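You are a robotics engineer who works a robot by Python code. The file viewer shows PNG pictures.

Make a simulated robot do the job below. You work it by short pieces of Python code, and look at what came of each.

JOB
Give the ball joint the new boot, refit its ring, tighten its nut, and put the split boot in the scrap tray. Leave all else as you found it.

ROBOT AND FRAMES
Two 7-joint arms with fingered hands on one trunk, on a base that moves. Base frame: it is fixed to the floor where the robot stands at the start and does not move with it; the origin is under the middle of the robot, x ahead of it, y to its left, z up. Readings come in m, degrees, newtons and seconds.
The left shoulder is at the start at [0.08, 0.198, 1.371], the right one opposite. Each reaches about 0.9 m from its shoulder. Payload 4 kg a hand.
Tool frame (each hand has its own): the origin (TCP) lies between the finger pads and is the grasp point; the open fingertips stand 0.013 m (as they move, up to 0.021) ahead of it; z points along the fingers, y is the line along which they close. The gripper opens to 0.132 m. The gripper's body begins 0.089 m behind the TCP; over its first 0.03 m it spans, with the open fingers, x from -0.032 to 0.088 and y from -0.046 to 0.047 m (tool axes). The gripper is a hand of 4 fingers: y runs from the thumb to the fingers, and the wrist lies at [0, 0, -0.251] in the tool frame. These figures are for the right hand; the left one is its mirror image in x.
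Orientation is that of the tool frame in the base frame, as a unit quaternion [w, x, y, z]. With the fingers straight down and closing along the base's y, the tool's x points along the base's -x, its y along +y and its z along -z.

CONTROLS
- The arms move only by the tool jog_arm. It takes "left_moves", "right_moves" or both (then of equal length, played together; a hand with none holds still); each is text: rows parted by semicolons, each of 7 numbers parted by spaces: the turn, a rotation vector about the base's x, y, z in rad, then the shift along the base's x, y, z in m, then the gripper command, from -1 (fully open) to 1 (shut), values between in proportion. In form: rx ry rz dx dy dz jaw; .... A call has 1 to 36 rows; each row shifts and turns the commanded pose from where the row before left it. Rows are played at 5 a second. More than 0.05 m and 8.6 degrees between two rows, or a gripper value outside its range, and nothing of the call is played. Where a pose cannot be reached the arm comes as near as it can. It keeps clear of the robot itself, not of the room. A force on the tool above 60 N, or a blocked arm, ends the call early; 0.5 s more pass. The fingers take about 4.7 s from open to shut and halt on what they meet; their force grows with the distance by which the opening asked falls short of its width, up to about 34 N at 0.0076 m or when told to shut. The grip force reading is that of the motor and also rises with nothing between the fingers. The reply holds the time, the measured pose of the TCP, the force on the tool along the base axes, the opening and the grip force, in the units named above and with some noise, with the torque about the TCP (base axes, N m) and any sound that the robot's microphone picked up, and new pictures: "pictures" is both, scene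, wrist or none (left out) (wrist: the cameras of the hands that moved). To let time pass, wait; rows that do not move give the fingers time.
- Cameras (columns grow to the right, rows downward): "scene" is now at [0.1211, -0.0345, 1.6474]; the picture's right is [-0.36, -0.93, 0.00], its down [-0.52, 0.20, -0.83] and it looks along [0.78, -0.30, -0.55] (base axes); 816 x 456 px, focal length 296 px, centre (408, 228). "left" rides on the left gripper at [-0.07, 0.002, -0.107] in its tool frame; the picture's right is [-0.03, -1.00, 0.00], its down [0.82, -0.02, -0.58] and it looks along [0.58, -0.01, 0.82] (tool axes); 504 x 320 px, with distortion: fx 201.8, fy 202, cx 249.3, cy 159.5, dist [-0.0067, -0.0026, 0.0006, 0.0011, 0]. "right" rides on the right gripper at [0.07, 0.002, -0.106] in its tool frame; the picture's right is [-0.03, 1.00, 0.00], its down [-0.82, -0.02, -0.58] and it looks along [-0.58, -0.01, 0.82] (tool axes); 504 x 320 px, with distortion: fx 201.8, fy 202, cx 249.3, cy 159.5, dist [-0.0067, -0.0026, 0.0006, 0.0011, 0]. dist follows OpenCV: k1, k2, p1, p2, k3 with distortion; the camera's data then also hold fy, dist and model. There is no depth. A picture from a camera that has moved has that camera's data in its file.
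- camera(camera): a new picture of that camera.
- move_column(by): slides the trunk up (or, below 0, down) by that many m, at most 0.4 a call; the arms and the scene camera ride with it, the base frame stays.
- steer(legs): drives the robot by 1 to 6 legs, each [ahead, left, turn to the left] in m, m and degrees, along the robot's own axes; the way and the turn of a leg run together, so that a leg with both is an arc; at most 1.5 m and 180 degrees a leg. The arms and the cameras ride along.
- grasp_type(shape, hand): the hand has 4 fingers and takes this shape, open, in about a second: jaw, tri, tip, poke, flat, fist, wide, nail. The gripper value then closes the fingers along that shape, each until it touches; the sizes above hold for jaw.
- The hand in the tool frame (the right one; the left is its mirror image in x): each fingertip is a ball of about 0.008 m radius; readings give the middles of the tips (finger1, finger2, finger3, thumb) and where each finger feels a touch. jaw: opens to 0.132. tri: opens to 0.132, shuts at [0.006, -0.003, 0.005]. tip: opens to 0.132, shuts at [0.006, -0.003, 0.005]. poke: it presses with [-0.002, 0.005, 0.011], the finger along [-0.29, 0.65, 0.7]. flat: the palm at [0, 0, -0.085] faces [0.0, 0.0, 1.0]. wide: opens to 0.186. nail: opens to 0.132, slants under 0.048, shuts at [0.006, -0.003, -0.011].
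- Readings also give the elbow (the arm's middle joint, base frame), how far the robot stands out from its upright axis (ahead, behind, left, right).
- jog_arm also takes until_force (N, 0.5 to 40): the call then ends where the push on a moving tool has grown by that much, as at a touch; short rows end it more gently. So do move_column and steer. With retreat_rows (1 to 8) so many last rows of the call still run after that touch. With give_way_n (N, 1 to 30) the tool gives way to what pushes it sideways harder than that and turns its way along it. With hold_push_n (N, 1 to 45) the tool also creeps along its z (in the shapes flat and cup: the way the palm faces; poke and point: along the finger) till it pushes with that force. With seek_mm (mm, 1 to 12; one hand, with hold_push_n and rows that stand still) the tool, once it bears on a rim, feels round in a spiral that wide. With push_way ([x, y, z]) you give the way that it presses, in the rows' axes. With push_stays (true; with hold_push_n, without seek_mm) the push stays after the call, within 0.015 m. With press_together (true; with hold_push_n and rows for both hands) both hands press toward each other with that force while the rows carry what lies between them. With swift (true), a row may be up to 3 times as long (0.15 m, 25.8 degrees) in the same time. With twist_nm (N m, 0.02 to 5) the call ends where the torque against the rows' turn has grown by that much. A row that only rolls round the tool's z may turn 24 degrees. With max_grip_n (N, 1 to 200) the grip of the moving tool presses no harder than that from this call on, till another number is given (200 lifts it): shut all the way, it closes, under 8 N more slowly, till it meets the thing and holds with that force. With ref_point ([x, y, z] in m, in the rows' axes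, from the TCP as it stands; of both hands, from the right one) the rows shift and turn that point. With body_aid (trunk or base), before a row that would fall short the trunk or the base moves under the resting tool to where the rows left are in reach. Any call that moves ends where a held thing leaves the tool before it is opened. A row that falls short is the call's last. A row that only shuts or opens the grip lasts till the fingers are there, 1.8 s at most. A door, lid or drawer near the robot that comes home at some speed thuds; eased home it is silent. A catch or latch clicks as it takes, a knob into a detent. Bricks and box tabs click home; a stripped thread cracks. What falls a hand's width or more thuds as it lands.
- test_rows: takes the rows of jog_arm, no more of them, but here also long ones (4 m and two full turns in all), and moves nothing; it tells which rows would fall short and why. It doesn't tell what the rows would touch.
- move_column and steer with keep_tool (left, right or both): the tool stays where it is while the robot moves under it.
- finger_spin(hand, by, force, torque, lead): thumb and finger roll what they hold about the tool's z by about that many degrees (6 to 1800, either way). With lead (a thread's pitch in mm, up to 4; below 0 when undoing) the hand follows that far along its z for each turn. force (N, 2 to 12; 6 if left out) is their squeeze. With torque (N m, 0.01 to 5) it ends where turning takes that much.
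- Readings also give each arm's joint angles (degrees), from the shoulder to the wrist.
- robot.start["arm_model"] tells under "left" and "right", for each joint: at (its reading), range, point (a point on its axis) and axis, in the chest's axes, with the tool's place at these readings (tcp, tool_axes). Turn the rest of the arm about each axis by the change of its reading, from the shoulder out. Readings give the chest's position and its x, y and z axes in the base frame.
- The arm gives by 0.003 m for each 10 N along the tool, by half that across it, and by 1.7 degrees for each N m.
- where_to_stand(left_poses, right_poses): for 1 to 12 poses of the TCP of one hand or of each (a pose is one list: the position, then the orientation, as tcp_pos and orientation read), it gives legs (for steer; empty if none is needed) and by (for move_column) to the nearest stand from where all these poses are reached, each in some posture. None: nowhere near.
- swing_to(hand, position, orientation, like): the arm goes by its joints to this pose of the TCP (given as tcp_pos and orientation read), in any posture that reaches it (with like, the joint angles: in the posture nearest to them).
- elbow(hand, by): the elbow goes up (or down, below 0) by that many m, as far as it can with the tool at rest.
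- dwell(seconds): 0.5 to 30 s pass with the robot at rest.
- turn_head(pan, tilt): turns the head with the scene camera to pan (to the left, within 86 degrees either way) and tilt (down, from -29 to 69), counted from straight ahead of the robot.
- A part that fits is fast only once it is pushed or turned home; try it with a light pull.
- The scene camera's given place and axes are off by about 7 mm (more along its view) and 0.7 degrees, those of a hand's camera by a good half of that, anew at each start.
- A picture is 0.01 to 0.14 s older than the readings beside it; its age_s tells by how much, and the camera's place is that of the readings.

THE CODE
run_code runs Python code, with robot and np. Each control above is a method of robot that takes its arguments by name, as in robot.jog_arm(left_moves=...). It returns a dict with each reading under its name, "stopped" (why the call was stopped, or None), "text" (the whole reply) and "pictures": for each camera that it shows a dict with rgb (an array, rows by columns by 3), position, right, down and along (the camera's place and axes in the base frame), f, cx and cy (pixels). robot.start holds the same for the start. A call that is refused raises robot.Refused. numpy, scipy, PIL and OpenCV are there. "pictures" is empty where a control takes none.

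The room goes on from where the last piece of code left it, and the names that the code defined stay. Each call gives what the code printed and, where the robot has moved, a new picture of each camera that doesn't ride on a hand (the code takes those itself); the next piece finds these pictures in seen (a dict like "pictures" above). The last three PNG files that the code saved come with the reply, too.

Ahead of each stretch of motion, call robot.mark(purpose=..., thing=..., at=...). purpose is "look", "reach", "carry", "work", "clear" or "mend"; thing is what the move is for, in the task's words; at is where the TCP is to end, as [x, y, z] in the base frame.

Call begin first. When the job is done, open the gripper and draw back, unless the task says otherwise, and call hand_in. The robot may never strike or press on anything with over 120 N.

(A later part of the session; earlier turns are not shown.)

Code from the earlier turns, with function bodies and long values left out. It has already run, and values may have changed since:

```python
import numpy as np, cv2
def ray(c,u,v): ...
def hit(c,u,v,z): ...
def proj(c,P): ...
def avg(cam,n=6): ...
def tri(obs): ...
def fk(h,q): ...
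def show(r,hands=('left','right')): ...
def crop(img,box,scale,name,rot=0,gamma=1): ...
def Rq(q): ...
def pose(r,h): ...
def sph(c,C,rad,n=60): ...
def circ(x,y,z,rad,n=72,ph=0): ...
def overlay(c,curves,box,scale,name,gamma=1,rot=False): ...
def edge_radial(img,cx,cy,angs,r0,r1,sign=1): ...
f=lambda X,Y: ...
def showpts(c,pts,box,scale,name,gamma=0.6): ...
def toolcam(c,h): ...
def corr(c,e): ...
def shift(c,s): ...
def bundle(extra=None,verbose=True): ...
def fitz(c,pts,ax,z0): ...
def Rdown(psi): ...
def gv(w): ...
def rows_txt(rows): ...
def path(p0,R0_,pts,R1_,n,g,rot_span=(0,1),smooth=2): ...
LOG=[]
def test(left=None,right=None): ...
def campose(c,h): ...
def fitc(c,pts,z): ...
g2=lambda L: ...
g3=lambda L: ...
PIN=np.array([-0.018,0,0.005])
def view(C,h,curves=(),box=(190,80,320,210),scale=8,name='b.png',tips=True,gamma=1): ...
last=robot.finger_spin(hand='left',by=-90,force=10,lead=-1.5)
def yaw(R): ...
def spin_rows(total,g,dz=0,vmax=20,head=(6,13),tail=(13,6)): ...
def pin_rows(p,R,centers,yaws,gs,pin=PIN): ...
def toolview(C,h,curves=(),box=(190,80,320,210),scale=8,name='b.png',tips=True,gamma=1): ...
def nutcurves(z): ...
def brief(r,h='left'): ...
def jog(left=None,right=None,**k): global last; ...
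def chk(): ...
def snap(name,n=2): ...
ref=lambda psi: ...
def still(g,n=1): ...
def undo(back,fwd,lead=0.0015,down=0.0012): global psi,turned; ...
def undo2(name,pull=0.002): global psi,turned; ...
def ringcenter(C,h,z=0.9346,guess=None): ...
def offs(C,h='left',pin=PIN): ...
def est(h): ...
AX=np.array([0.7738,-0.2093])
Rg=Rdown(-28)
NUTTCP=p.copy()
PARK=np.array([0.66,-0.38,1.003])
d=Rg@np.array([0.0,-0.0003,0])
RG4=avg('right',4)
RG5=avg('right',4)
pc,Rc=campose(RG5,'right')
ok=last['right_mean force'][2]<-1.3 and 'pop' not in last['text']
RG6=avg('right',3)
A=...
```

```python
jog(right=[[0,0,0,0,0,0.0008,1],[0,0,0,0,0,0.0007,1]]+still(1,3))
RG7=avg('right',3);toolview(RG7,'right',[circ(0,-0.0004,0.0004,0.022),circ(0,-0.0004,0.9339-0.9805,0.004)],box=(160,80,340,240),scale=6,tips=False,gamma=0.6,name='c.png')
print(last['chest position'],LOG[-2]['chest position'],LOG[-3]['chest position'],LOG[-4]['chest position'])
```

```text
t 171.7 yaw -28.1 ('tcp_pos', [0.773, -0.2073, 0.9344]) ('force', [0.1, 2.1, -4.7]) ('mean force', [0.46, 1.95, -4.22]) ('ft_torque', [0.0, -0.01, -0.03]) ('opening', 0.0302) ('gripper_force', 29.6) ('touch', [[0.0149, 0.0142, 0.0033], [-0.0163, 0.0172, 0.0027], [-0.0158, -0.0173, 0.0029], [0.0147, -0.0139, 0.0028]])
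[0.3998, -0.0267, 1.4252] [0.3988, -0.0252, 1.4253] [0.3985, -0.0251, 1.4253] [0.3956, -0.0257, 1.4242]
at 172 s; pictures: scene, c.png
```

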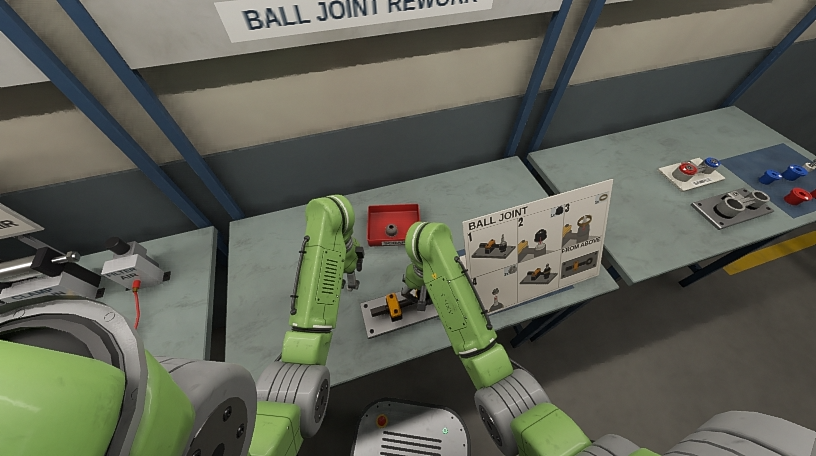

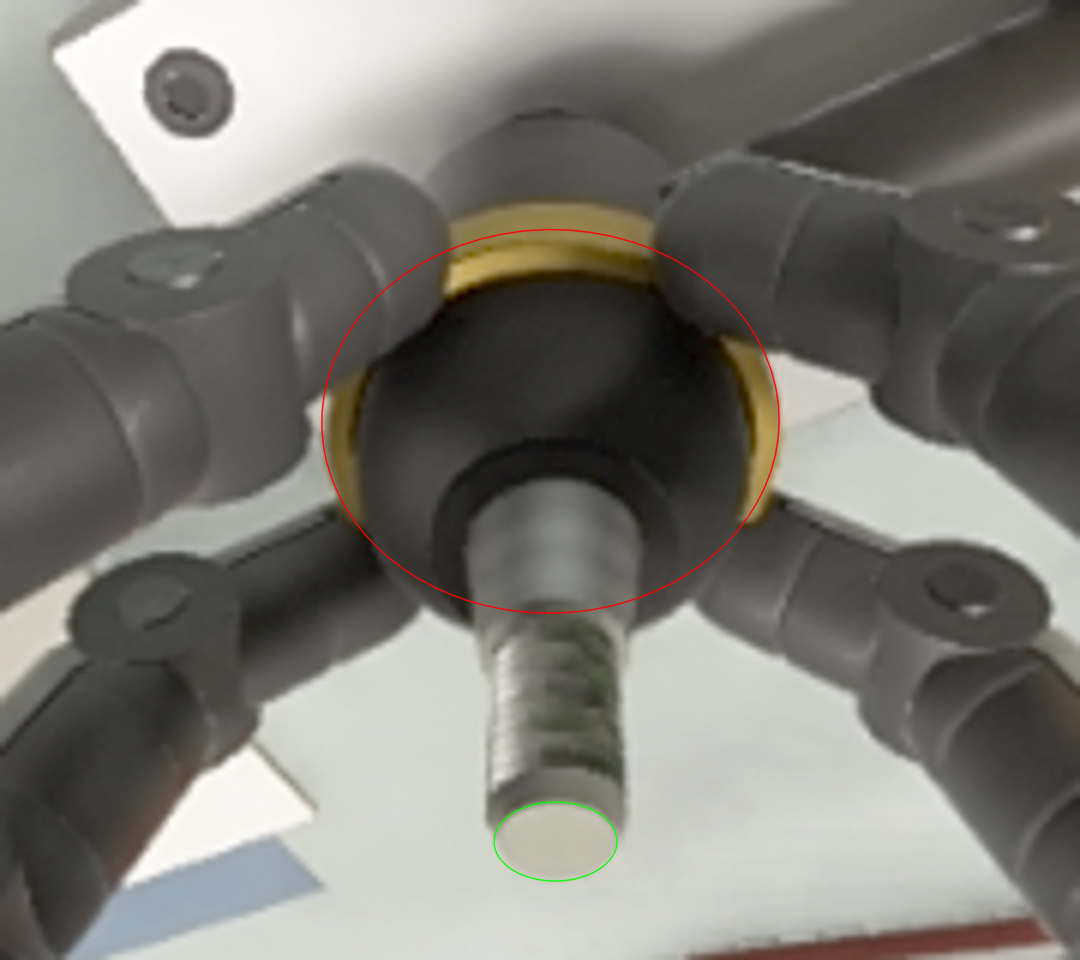

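```python
g=gv(0.046)
robot.mark(purpose="clear",thing="ring",at=PARK.tolist())
jog(right=[[0,0,0,0,0,-0.0012,g]]+still(g));chk()
p,R=est('left');pr,Rr=est('right')
n=12
PARK=np.array([0.652,-0.392,1.003])
rr=path(pr,Rr,[pr+[0,0,0.078],[0.70,-0.275,1.012],PARK],Rg,n,g)
tl=np.r_[NUTTCP[:2],0.879]
lr=path(p,R,[tl+[0,0,0.03],tl],Rdown(66),n,gv(0.026))
t=test(left=lr,right=rr)
if t.startswith('every'):
    robot.mark(purpose="reach",thing="nut",at=NUTTCP.tolist())
    jog(left=lr,right=rr);print(last['right_joint angles'])
    A=avg('left',3);p,R=campose(A,'left');print(p,last['left_fingertips']);toolview(A,'left',[circ(-0.018,0,p[2]-0.8730,0.008)],tips=False,name='a.png')
    B=avg('right',3);crop(B['rgb'],(390,60,504,180),8,'b.png',gamma=0.7)
```

```text
t 172.6 yaw -28.1 ('tcp_pos', [0.7719, -0.2094, 0.9353]) ('force', [-0.3, -0.4, -1.3]) ('ft_torque', [-0.01, 0.03, -0.01]) ('opening', 0.0407) ('gripper_force', 0.1)
TEST every row is in reach
left fingertips at the last pose, as now bent (base frame): [[0.873, -0.022, 0.874], [0.859, -0.055, 0.874], [0.897, -0.072, 0.874], [0.912, -0.038, 0.874]]
right fingertips at the last pose, as now bent (base frame): [[0.648, -0.362, 0.999], [0.681, -0.376, 0.999], [0.656, -0.424, 1.0], [0.625, -0.405, 1.0]]
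t 175.6 yaw 66.3 ('tcp_pos', [0.8865, -0.0471, 0.878]) ('force', [0.4, -0.9, 0.2]) ('ft_torque', [0.0, 0.01, -0.01]) ('opening', 0.0257) ('gripper_force', 0.1)
t 175.6 yaw -28.0 ('tcp_pos', [0.653, -0.3911, 1.0011]) ('force', [0.2, -0.3, -1.3]) ('ft_torque', [0.05, 0.03, 0.01]) ('opening', 0.0472) ('gripper_force', 0.0)
[1.0, -31.1, 60.4, 86.8, 112.1, 157.1, 21.1]
[ 0.885118   -0.04622408  0.88009204] [[-0.0178, 0.0212, 0.0051], [0.0178, 0.0215, 0.0054], [0.018, -0.0216, 0.0054], [-0.0186, -0.0208, 0.0047]]
at 176 s; pictures: scene, a.png, b.png
```

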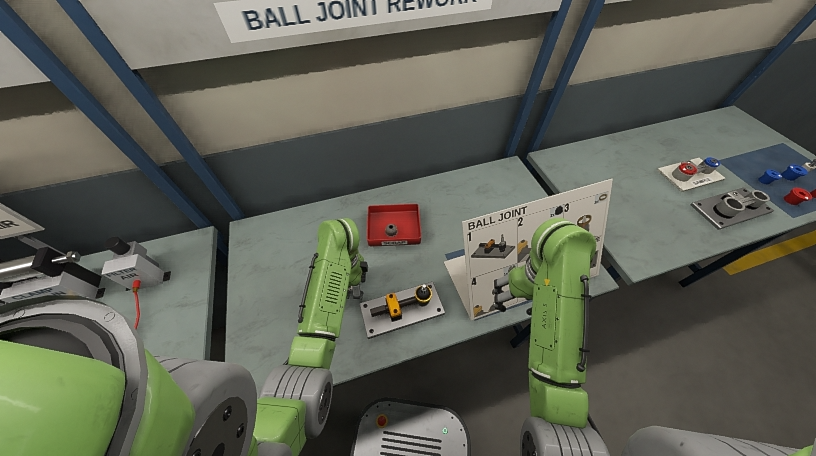

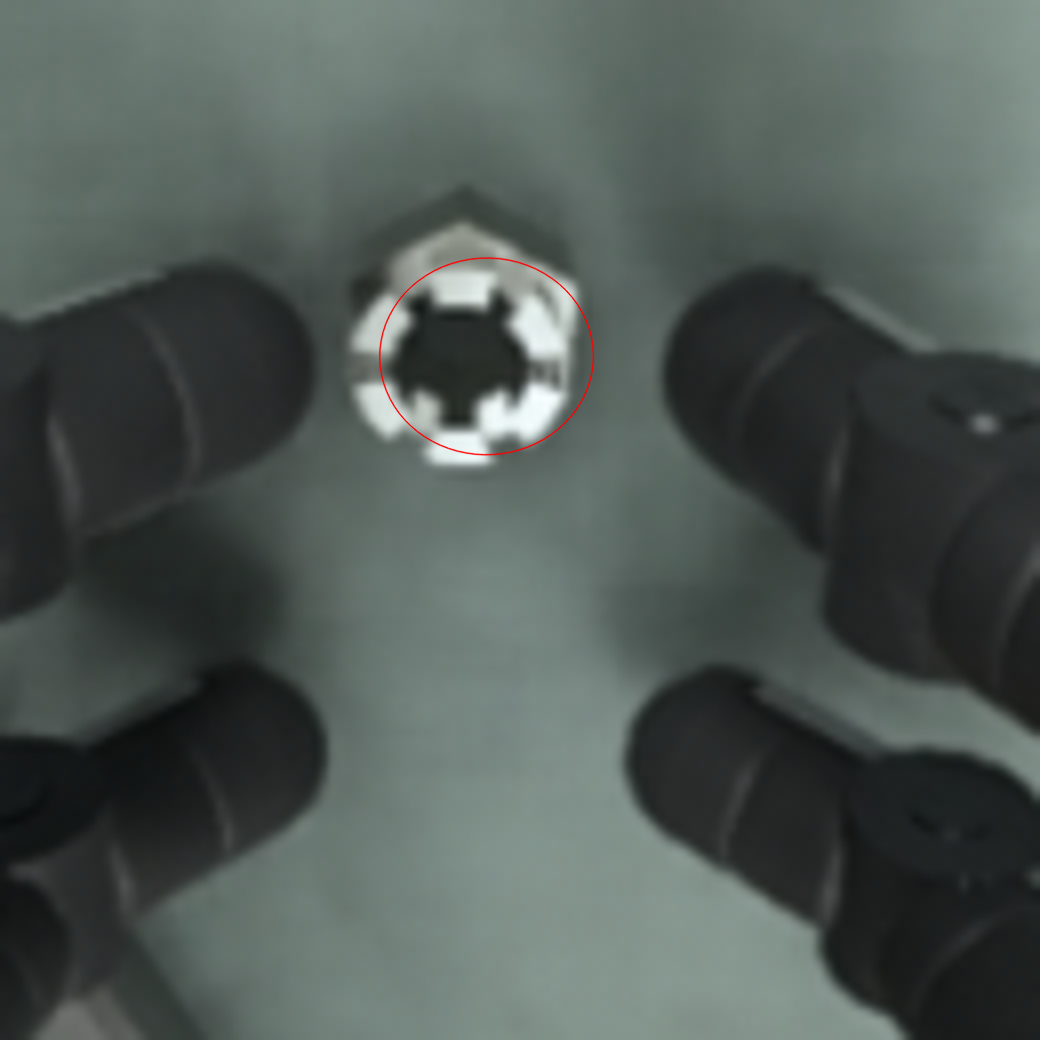

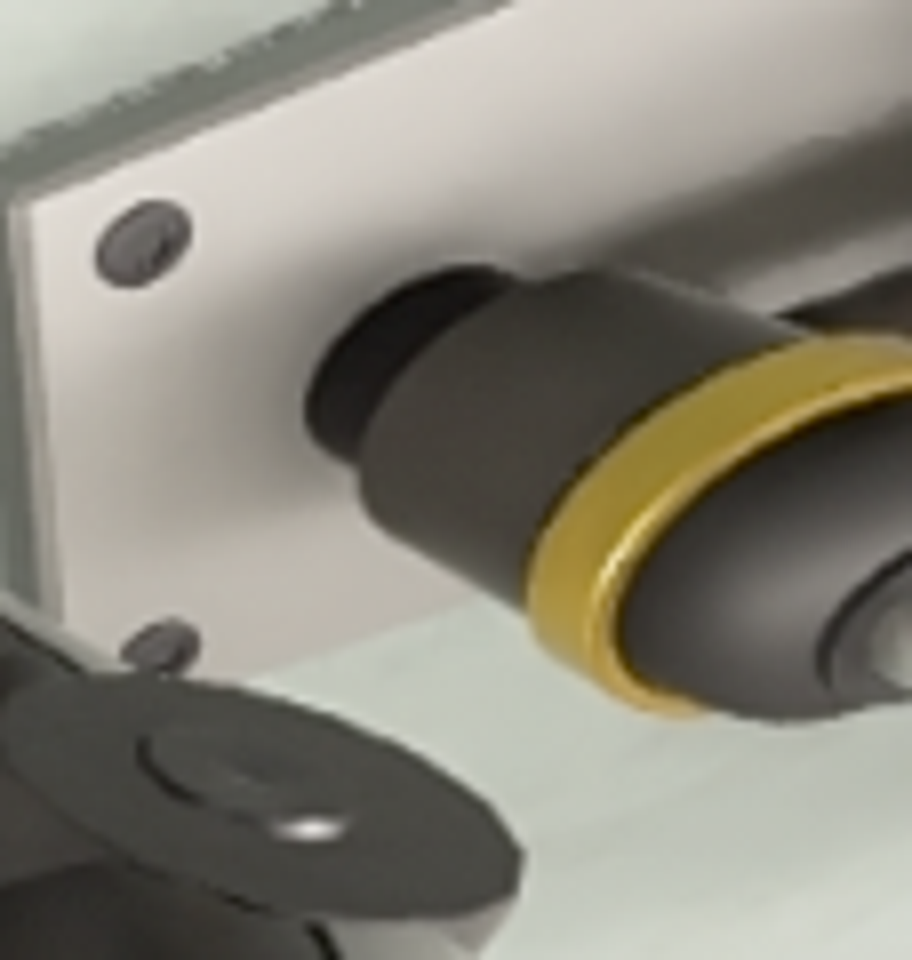

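```python
d=Rdown(66)@np.array([0.0002,0.0019,0]);g=gv(0.022)
jog(left=[[0,0,0,d[0],d[1],-0.002,g]]+[[0,0,0,0,0,-0.0015,g]]*3,until_force=3.5)
A=avg('left',3);p,R=campose(A,'left');print(p,last['left_fingertips']);toolview(A,'left',[circ(-0.018,0,0.0005,0.008)],tips=False,name='a.png')
```

```text
t 176.6 yaw 66.3 ('tcp_pos', [0.8831, -0.0456, 0.8748]) ('force', [0.2, 0.4, 2.7]) ('ft_torque', [-0.03, -0.04, 0.02]) ('opening', 0.0224) ('gripper_force', 0.1) ('touch', [None, None, [0.0185, -0.0179, 0.0141], None])
[ 0.88247076 -0.04510818  0.87537979] [[-0.0176, 0.019, 0.0052], [0.0184, 0.0189, 0.0053], [0.0179, -0.0192, 0.0041], [-0.0188, -0.0192, 0.0055]]
at 177 s; pictures: scene, a.png
```

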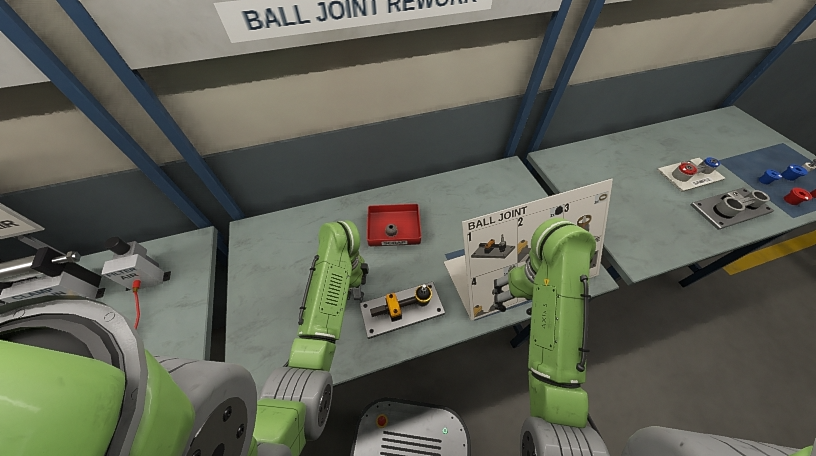

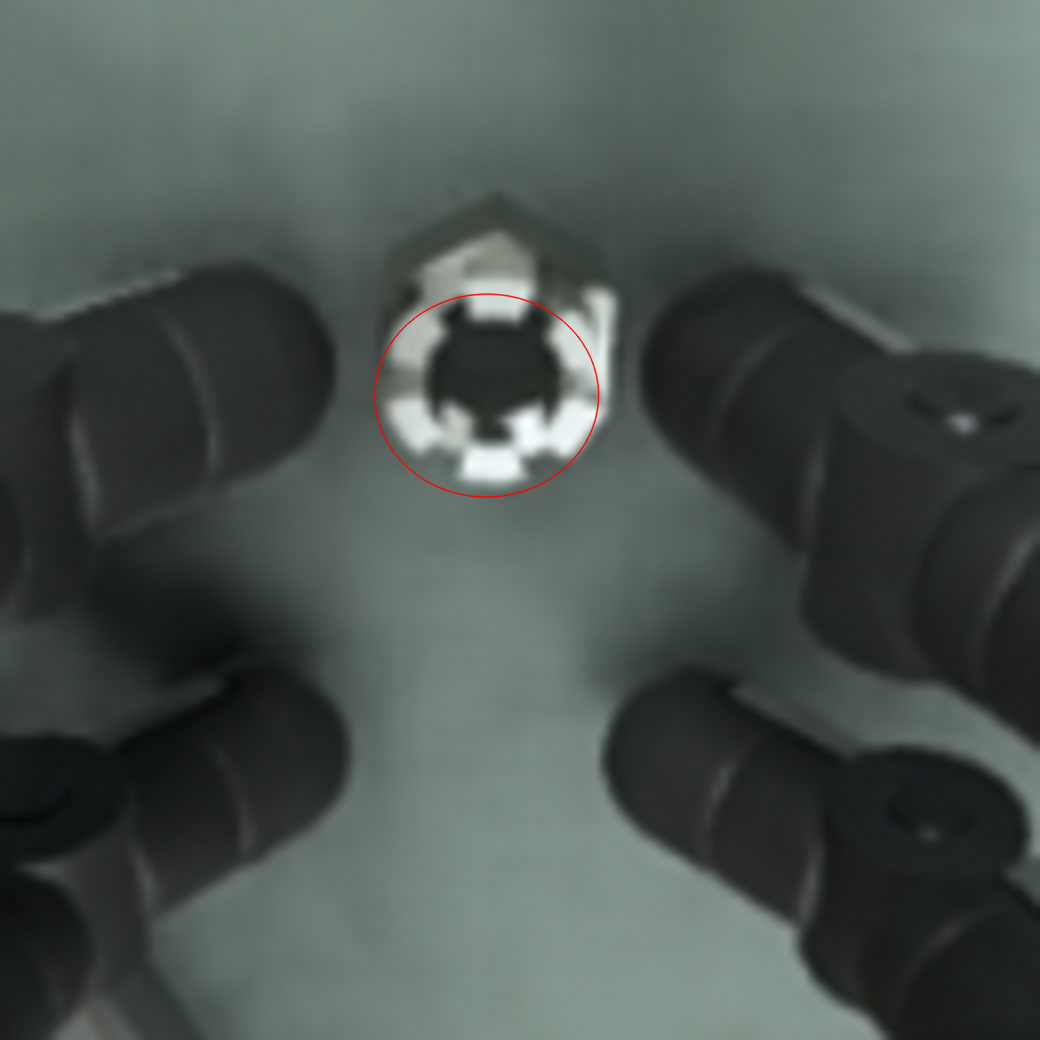

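```python
d=Rdown(66)@np.array([-0.0012,-0.0005,0])
jog(left=[[0,0,0,d[0],d[1],-0.0003,gv(0.0185)],[0,0,0,0,0,-0.0012,gv(0.0185)]]+still(gv(0.0185))+still(1),max_grip_n=16)
A=avg('left',3);p,R=campose(A,'left');print(p,last['left_fingertips']);toolview(A,'left',[circ(-0.018,0,0.0,0.008)],tips=False,name='a.png')
```

```text
t 177.9 yaw 66.3 ('tcp_pos', [0.8844, -0.047, 0.874]) ('force', [0.3, -0.5, 3.5]) ('mean force', [0.14, 0.52, 4.44]) ('ft_torque', [0.07, -0.08, 0.01]) ('opening', 0.0156) ('gripper_force', 16.1) ('touch', [[-0.0179, 0.0073, 0.0054], None, None, [-0.0192, -0.0088, 0.0049]])
[ 0.88303184 -0.04689224  0.87323422] [[-0.0181, 0.0135, 0.0042], [0.0175, 0.0056, 0.0011], [0.0177, -0.0049, 0.0005], [-0.0193, -0.014, 0.0045]]
at 178 s; pictures: scene, a.png
```

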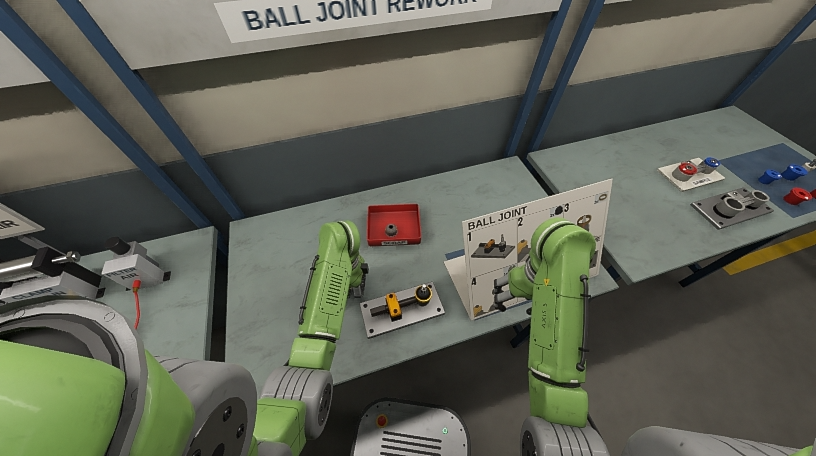

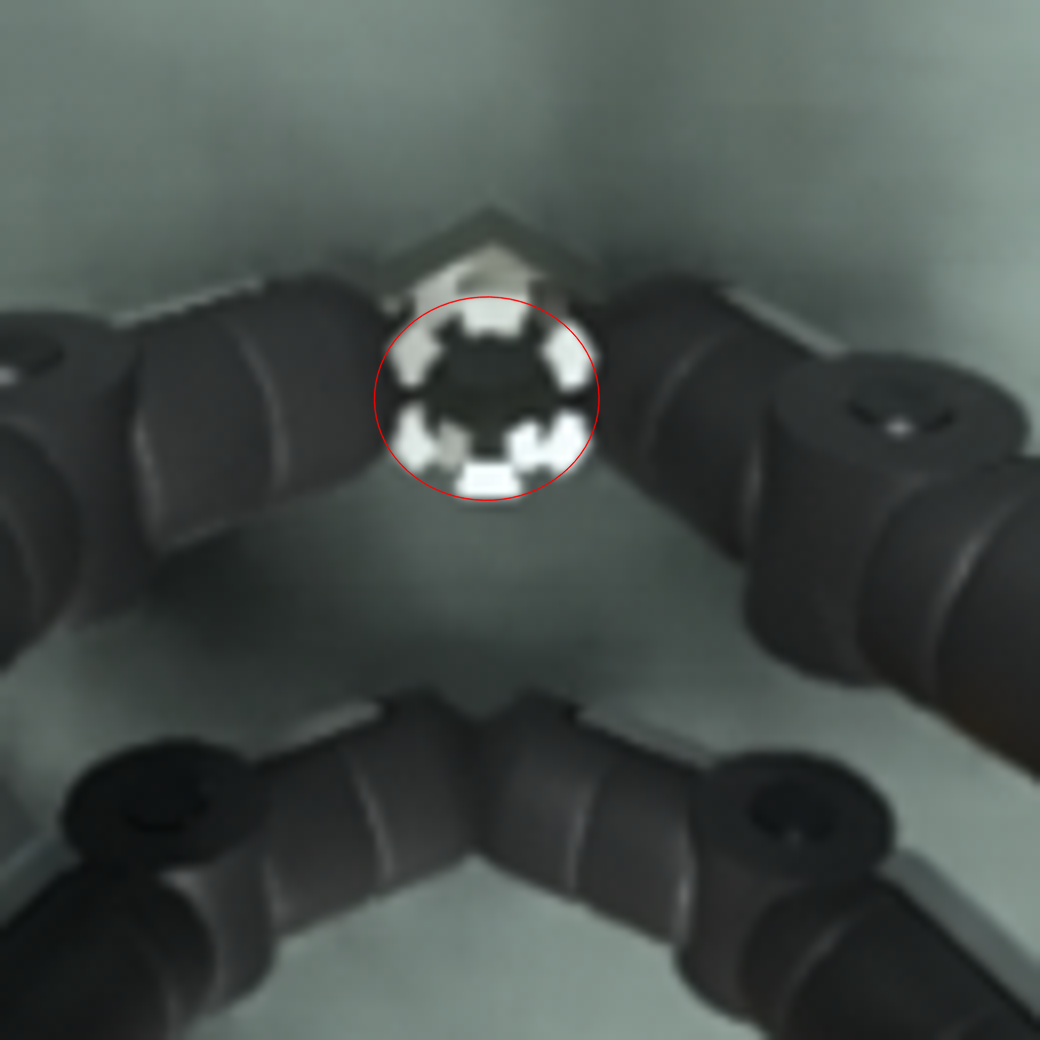

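```python
robot.mark(purpose="carry",thing="nut",at=(np.r_[AX,0.978]-Rdown(210)@PIN).tolist())
jog(left=[[0,0,0,0,0,dz,1] for dz in (0.003,0.006,0.008)])
A=avg('left',3);p,R=campose(A,'left');print(p,last['left_fingertips']);toolview(A,'left',[circ(-0.018,0,0.0,0.008),circ(-0.018,0,0.0132,0.0098,6)],tips=False,name='a.png')
```

```text
t 178.9 yaw 66.3 ('tcp_pos', [0.883, -0.0461, 0.8887]) ('force', [-0.2, 0.2, -0.3]) ('ft_torque', [0.02, -0.03, -0.03]) ('opening', 0.0149) ('gripper_force', 16.0) ('touch', [[-0.0189, 0.0081, 0.0044], None, None, [-0.0194, -0.0078, 0.0061]])
[ 0.88298269 -0.0450918   0.88829181] [[-0.0181, 0.0135, 0.0042], [0.0175, 0.0056, 0.0011], [0.0177, -0.0049, 0.0005], [-0.0197, -0.0134, 0.0036]]
at 179 s; pictures: scene, a.png
```

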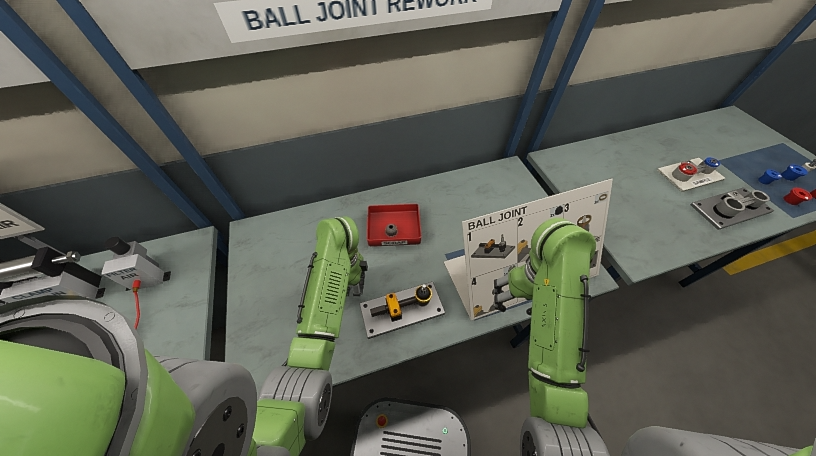

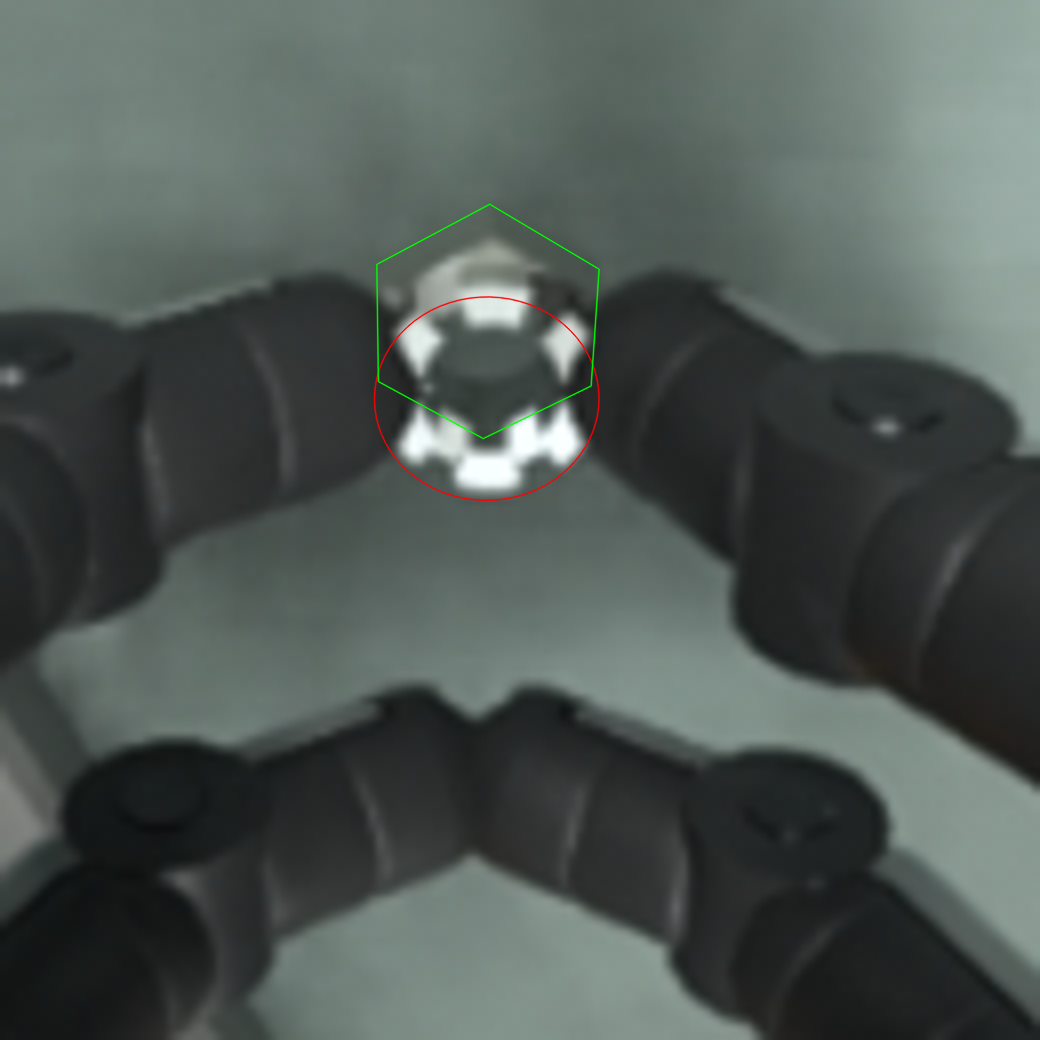

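```python
last=robot.dwell(seconds=1.0);brief(last)
B=avg('left',3);print(last['left_fingertips']);toolview(B,'left',[circ(-0.018,0,0.0,0.008),circ(-0.018,0,0.0132,0.0098,6)],tips=False,name='b.png')
im=np.hstack([A['rgb'][100:150,225:278],B['rgb'][100:150,225:278]]);crop(im,(0,0,106,50),14,'a.png',gamma=0.6)
```

```text
t 179.9 yaw 66.3 ('tcp_pos', [0.8833, -0.0463, 0.8884]) ('force', [0.4, -1.0, 0.0]) ('mean force', [-0.06, -0.15, -0.15]) ('ft_torque', [-0.01, -0.03, -0.02]) ('opening', 0.0149) ('gripper_force', 16.5) ('touch', [[-0.0189, 0.0072, 0.0049], None, None, [-0.0197, -0.0078, 0.0062]])
[[-0.0181, 0.0135, 0.0042], [0.0175, 0.0056, 0.0011], [0.0177, -0.0049, 0.0005], [-0.0197, -0.0134, 0.0036]]
at 180 s; pictures: scene, b.png, a.png
```

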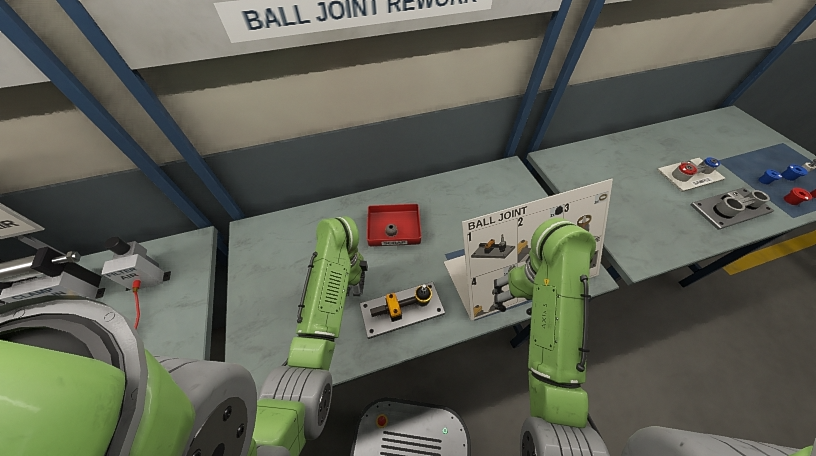

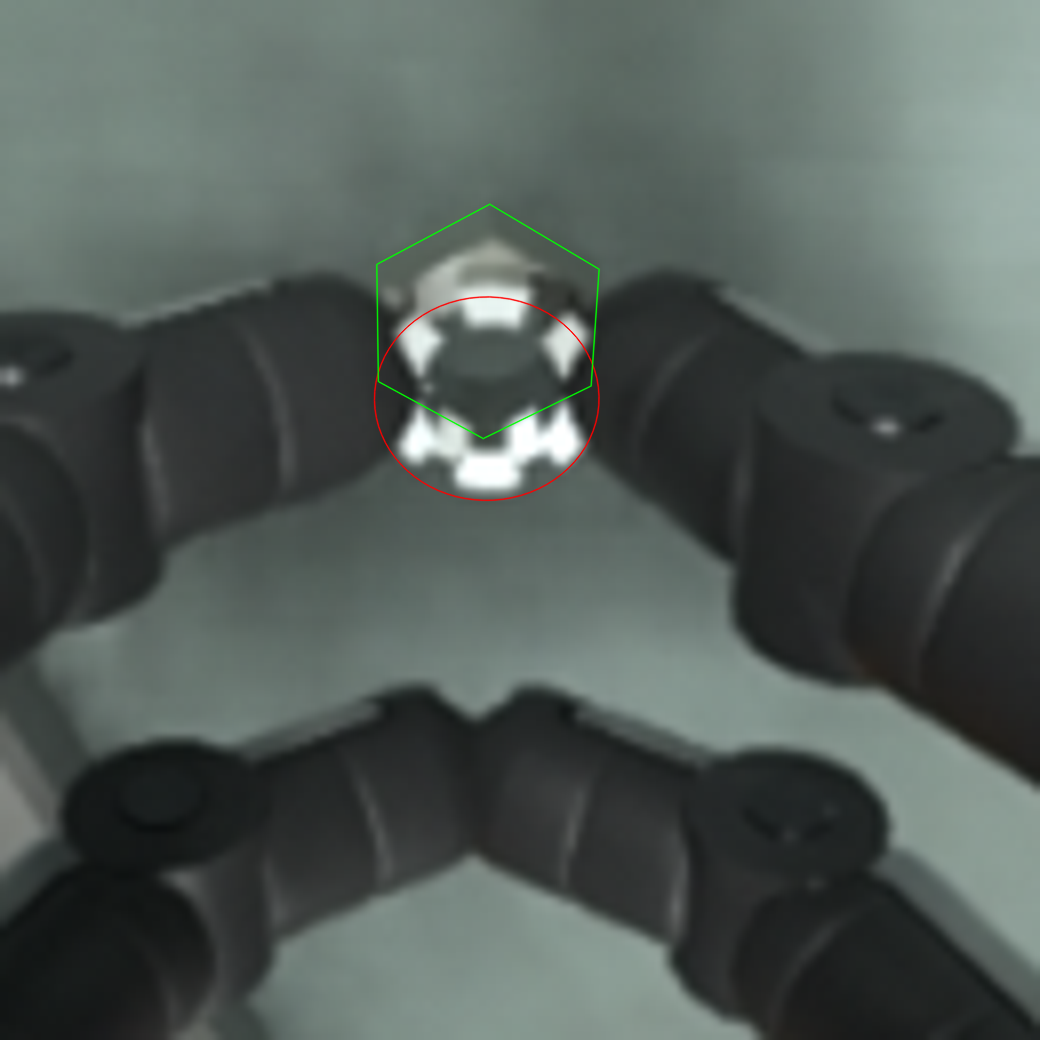

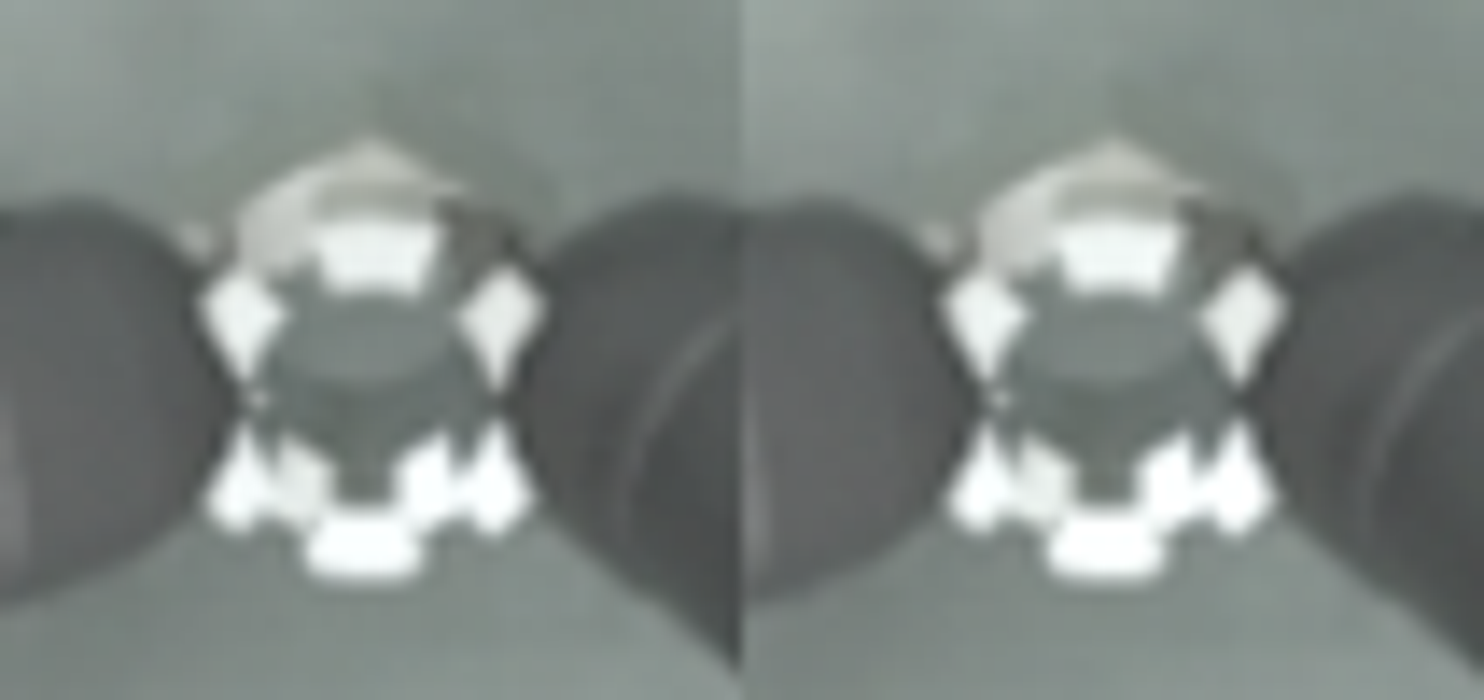

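```python
p,R=est('left');c0=p+R@PIN;c1=np.array([0.7735,-0.2095,0.998]);n=18
rw=path(c0,R,[c0+[0,0,0.04],c0+[-0.04,-0.06,0.11],c1+[0.015,0.02,0.012],c1+[0,0,0.006],c1],Rdown(186),n,1,rot_span=(0,0.95))
cs=c0+np.cumsum([r[3:6] for r in rw],0);ys=yaw(R)+np.degrees(np.cumsum([r[2] for r in rw]))
lr=pin_rows(p,R,cs,ys,[1]*n)+still(1)
t=test(left=lr);print(max(np.degrees(abs(r[2])) for r in lr))
if t.startswith('every'):
    robot.mark(purpose="carry",thing="nut",at=(np.r_[AX,0.978]-Rdown(186)@PIN).tolist())
    jog(left=lr);psi=186
    B=avg('left',4);p,R=campose(B,'left');print(offs(B),last['chest position'],last['left_fingertips'],last['left_joint angles'])
    toolview(B,'left',nutcurves(p[2])+[circ(-0.018,0,p[2]-0.964,0.0062)],box=(190,55,320,175),tips=False)
```

```text
TEST every row is in reach
left fingertips at the last pose, as now bent (base frame): [[0.776, -0.222, 1.0], [0.811, -0.211, 1.002], [0.81, -0.2, 1.002], [0.772, -0.196, 0.999]]
8.394868510209903
t 184.8 yaw -174.5 ('tcp_pos', [0.7919, -0.2082, 1.0028]) ('force', [-0.9, 0.0, -0.3]) ('ft_torque', [0.0, 0.02, 0.02]) ('opening', 0.0145) ('gripper_force', 15.9) ('touch', [[-0.0187, 0.0081, 0.0052], None, None, [-0.0186, -0.0078, 0.0056]])
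(array([ 3.00893200e-04, -1.12945469e-06]), array([ 0.77260231, -0.21024315,  0.99811234])) [0.3973, -0.0276, 1.4289] [[-0.018, 0.013, 0.0038], [0.0175, 0.0056, 0.0011], [0.0177, -0.0049, 0.0005], [-0.0197, -0.0134, 0.0036]] [-26.0, -6.5, 41.3, 83.3, 105.5, 164.0, 75.1]
at 185 s; pictures: scene, b.png
```

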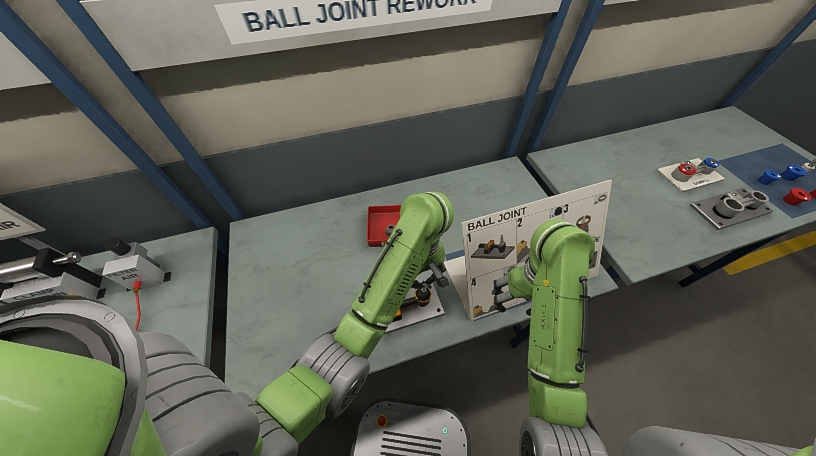

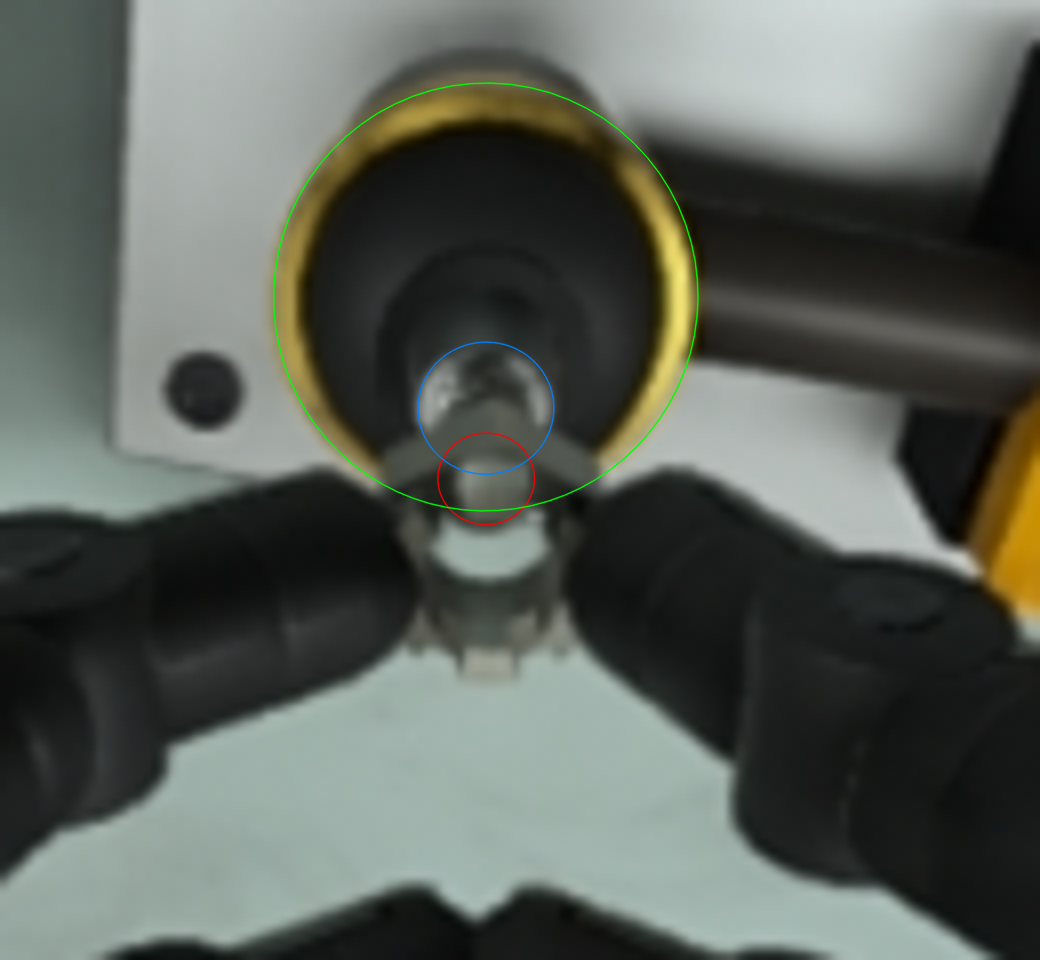

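```python
jog(left=[[0,0,0,0.0003,-0.0002,-0.002,1]]+[[0,0,0,0,0,-0.002,1]]*2+[[0,0,0,0,0,-0.0015,1]]*11,until_force=3.5)
B=avg('left',4);p,R=campose(B,'left');print(offs(B),last['chest position'],last['left_fingertips'],last['left_joint angles'])
toolview(B,'left',nutcurves(p[2])+[circ(-0.018,0,p[2]-0.964,0.0062)],box=(190,55,320,175),tips=False)
```

```text
t 186.8 yaw -173.9 ('tcp_pos', [0.7927, -0.2079, 0.9929]) ('force', [0.5, -0.8, 0.3]) ('ft_torque', [0.02, -0.01, 0.02]) ('opening', 0.0144) ('gripper_force', 15.7) ('touch', [[-0.0186, 0.0086, 0.0044], None, None, [-0.0193, -0.0077, 0.0055]])
   >> stopped in row 8 (left hand): the force on the tool changed by as much as was asked; the commanded pose now lies on the row's line, as far along as the tool got
(array([-0.00013165, -0.00053132]), array([ 0.77394246, -0.20772282,  0.98957404])) [0.3991, -0.0279, 1.4293] [[-0.018, 0.013, 0.0038], [0.0175, 0.0056, 0.0011], [0.0177, -0.0049, 0.0005], [-0.0197, -0.0134, 0.0036]] [-25.9, -6.7, 40.1, 82.9, 111.3, 157.8, 81.3]
at 187 s; pictures: scene, b.png
```

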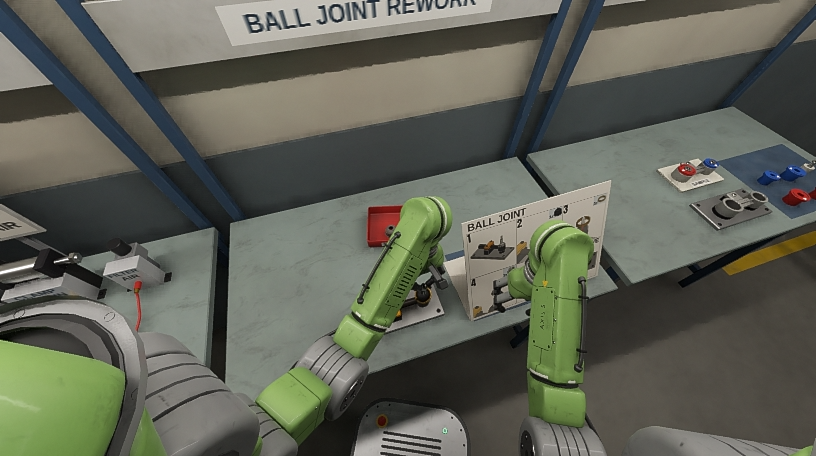

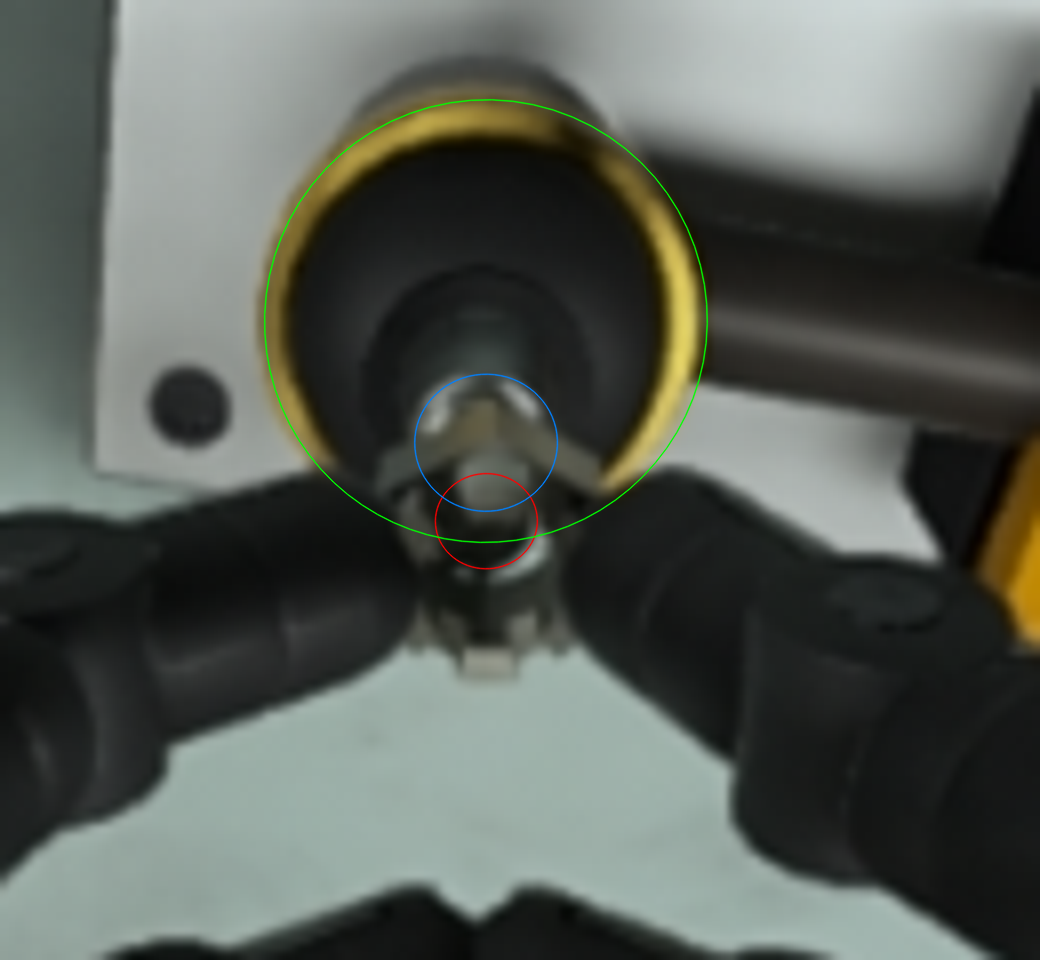

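```python
jog(left=[[0,0,0,-0.0001,-0.0009,0.0,1],[0,0,0,0,0,-0.001,1]]+[[0,0,0,0,0,-0.0015,1]]*8,until_force=4)
B=avg('left',4);p,R=campose(B,'left');print(offs(B),last['chest position'],last['left_fingertips'],last['left_joint angles'])
toolview(B,'left',nutcurves(p[2])+[circ(-0.018,0,p[2]-0.964,0.0062)],box=(190,55,320,175),tips=False)
```

```text
t 189.9 yaw -173.9 ('tcp_pos', [0.7924, -0.2077, 0.9831]) ('force', [0.9, 0.9, -2.2]) ('ft_torque', [0.04, -0.06, 0.0]) ('opening', 0.0141) ('gripper_force', 15.5) ('touch', [[-0.0184, 0.0068, 0.0044], None, None, [-0.018, -0.008, 0.005]])
   >> stopped in row 10 (left hand): the force on the tool changed by as much as was asked; the commanded pose now lies on the row's line, as far along as the tool got
(array([-0.00014521,  0.00024841]), array([ 0.77397718, -0.20897672,  0.97943747])) [0.3972, -0.0288, 1.4338] [[-0.0181, 0.0115, 0.0039], [0.0175, 0.0056, 0.0011], [0.0177, -0.0049, 0.0005], [-0.018, -0.013, 0.0038]] [-26.0, -7.8, 41.2, 80.3, 117.4, 150.6, 87.6]
at 190 s; pictures: scene, b.png
```

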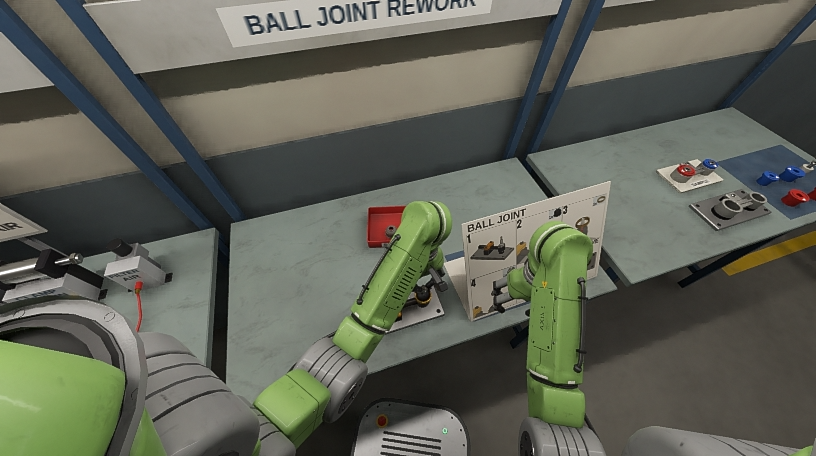

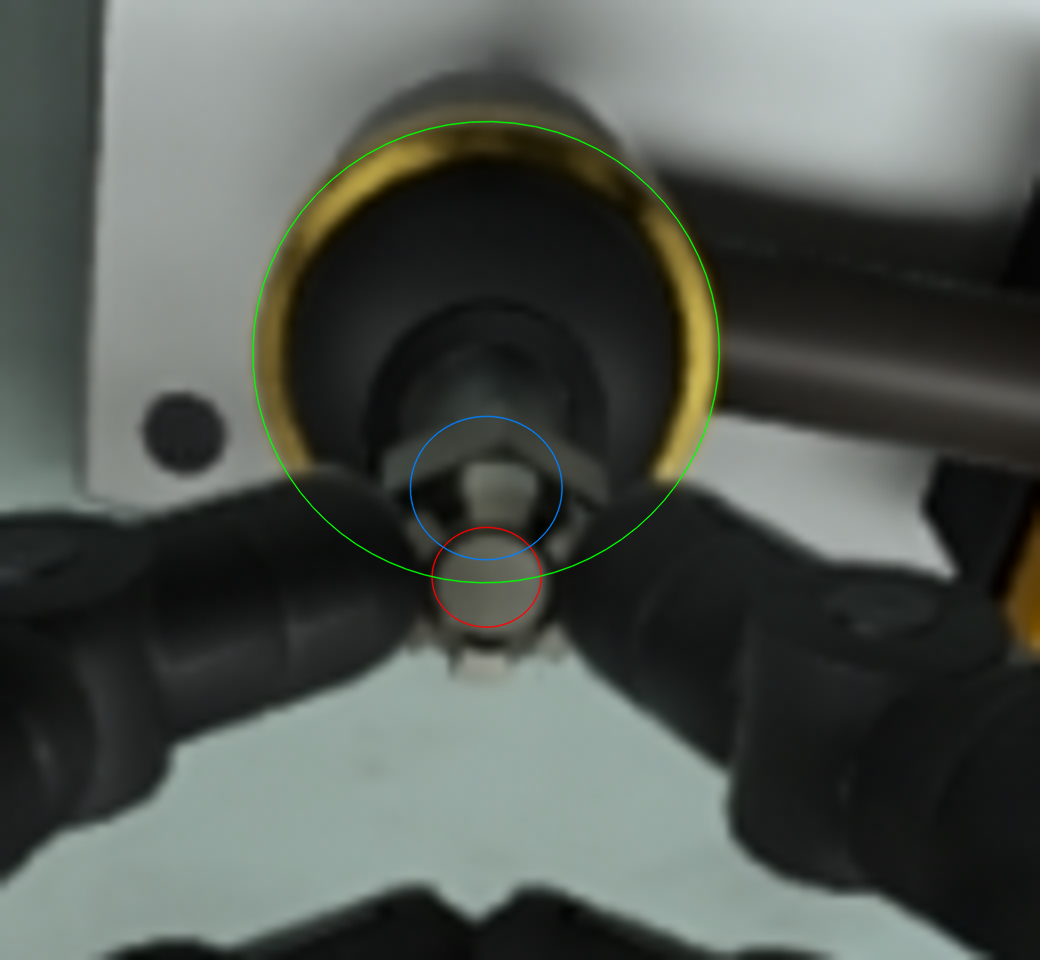

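```python
robot.mark(purpose="work",thing="nut",at=(np.r_[AX,0.969]-Rdown(60)@PIN).tolist())
rows=[[0,0,np.radians(-3),0,0,-0.0012,1]]+spin_rows(-259,1,dz=-0.0012,vmax=18)+still(1,2)
jog(left=rows,ref_point=ref(186),swift=True,twist_nm=0.2)
psi=yaw(pose(last,'left')[1]);on=186-psi;print(psi,on)
B=snap('b.png',3);print(offs(B),last['left_fingertips'])
```

```text
t 194.3 yaw -76.4 ('tcp_pos', [0.7713, -0.1924, 0.9833]) ('force', [-2.8, 2.3, 1.5]) ('mean force', [-2.06, 1.66, 1.81]) ('ft_torque', [-0.04, 0.01, 0.03]) ('opening', 0.0141) ('gripper_force', 15.8) ('touch', [[-0.0197, 0.0064, 0.0042], None, None, [-0.0182, -0.0072, 0.0048]])
-76.35329797736237 262.3532979773624
   pinch [ 0.7747 -0.2086  0.9773] -76.5 [-27.1, -33.0, 84.7, 48.4, 136.2, 125.0, -155.1]
(array([-0.00011507, -0.00074063]), array([ 0.77469475, -0.20863748,  0.97733428])) [[-0.0181, 0.0115, 0.0039], [0.0175, 0.0056, 0.0011], [0.0177, -0.0049, 0.0005], [-0.019, -0.0128, 0.0041]]
at 194 s; pictures: scene, b.png
```

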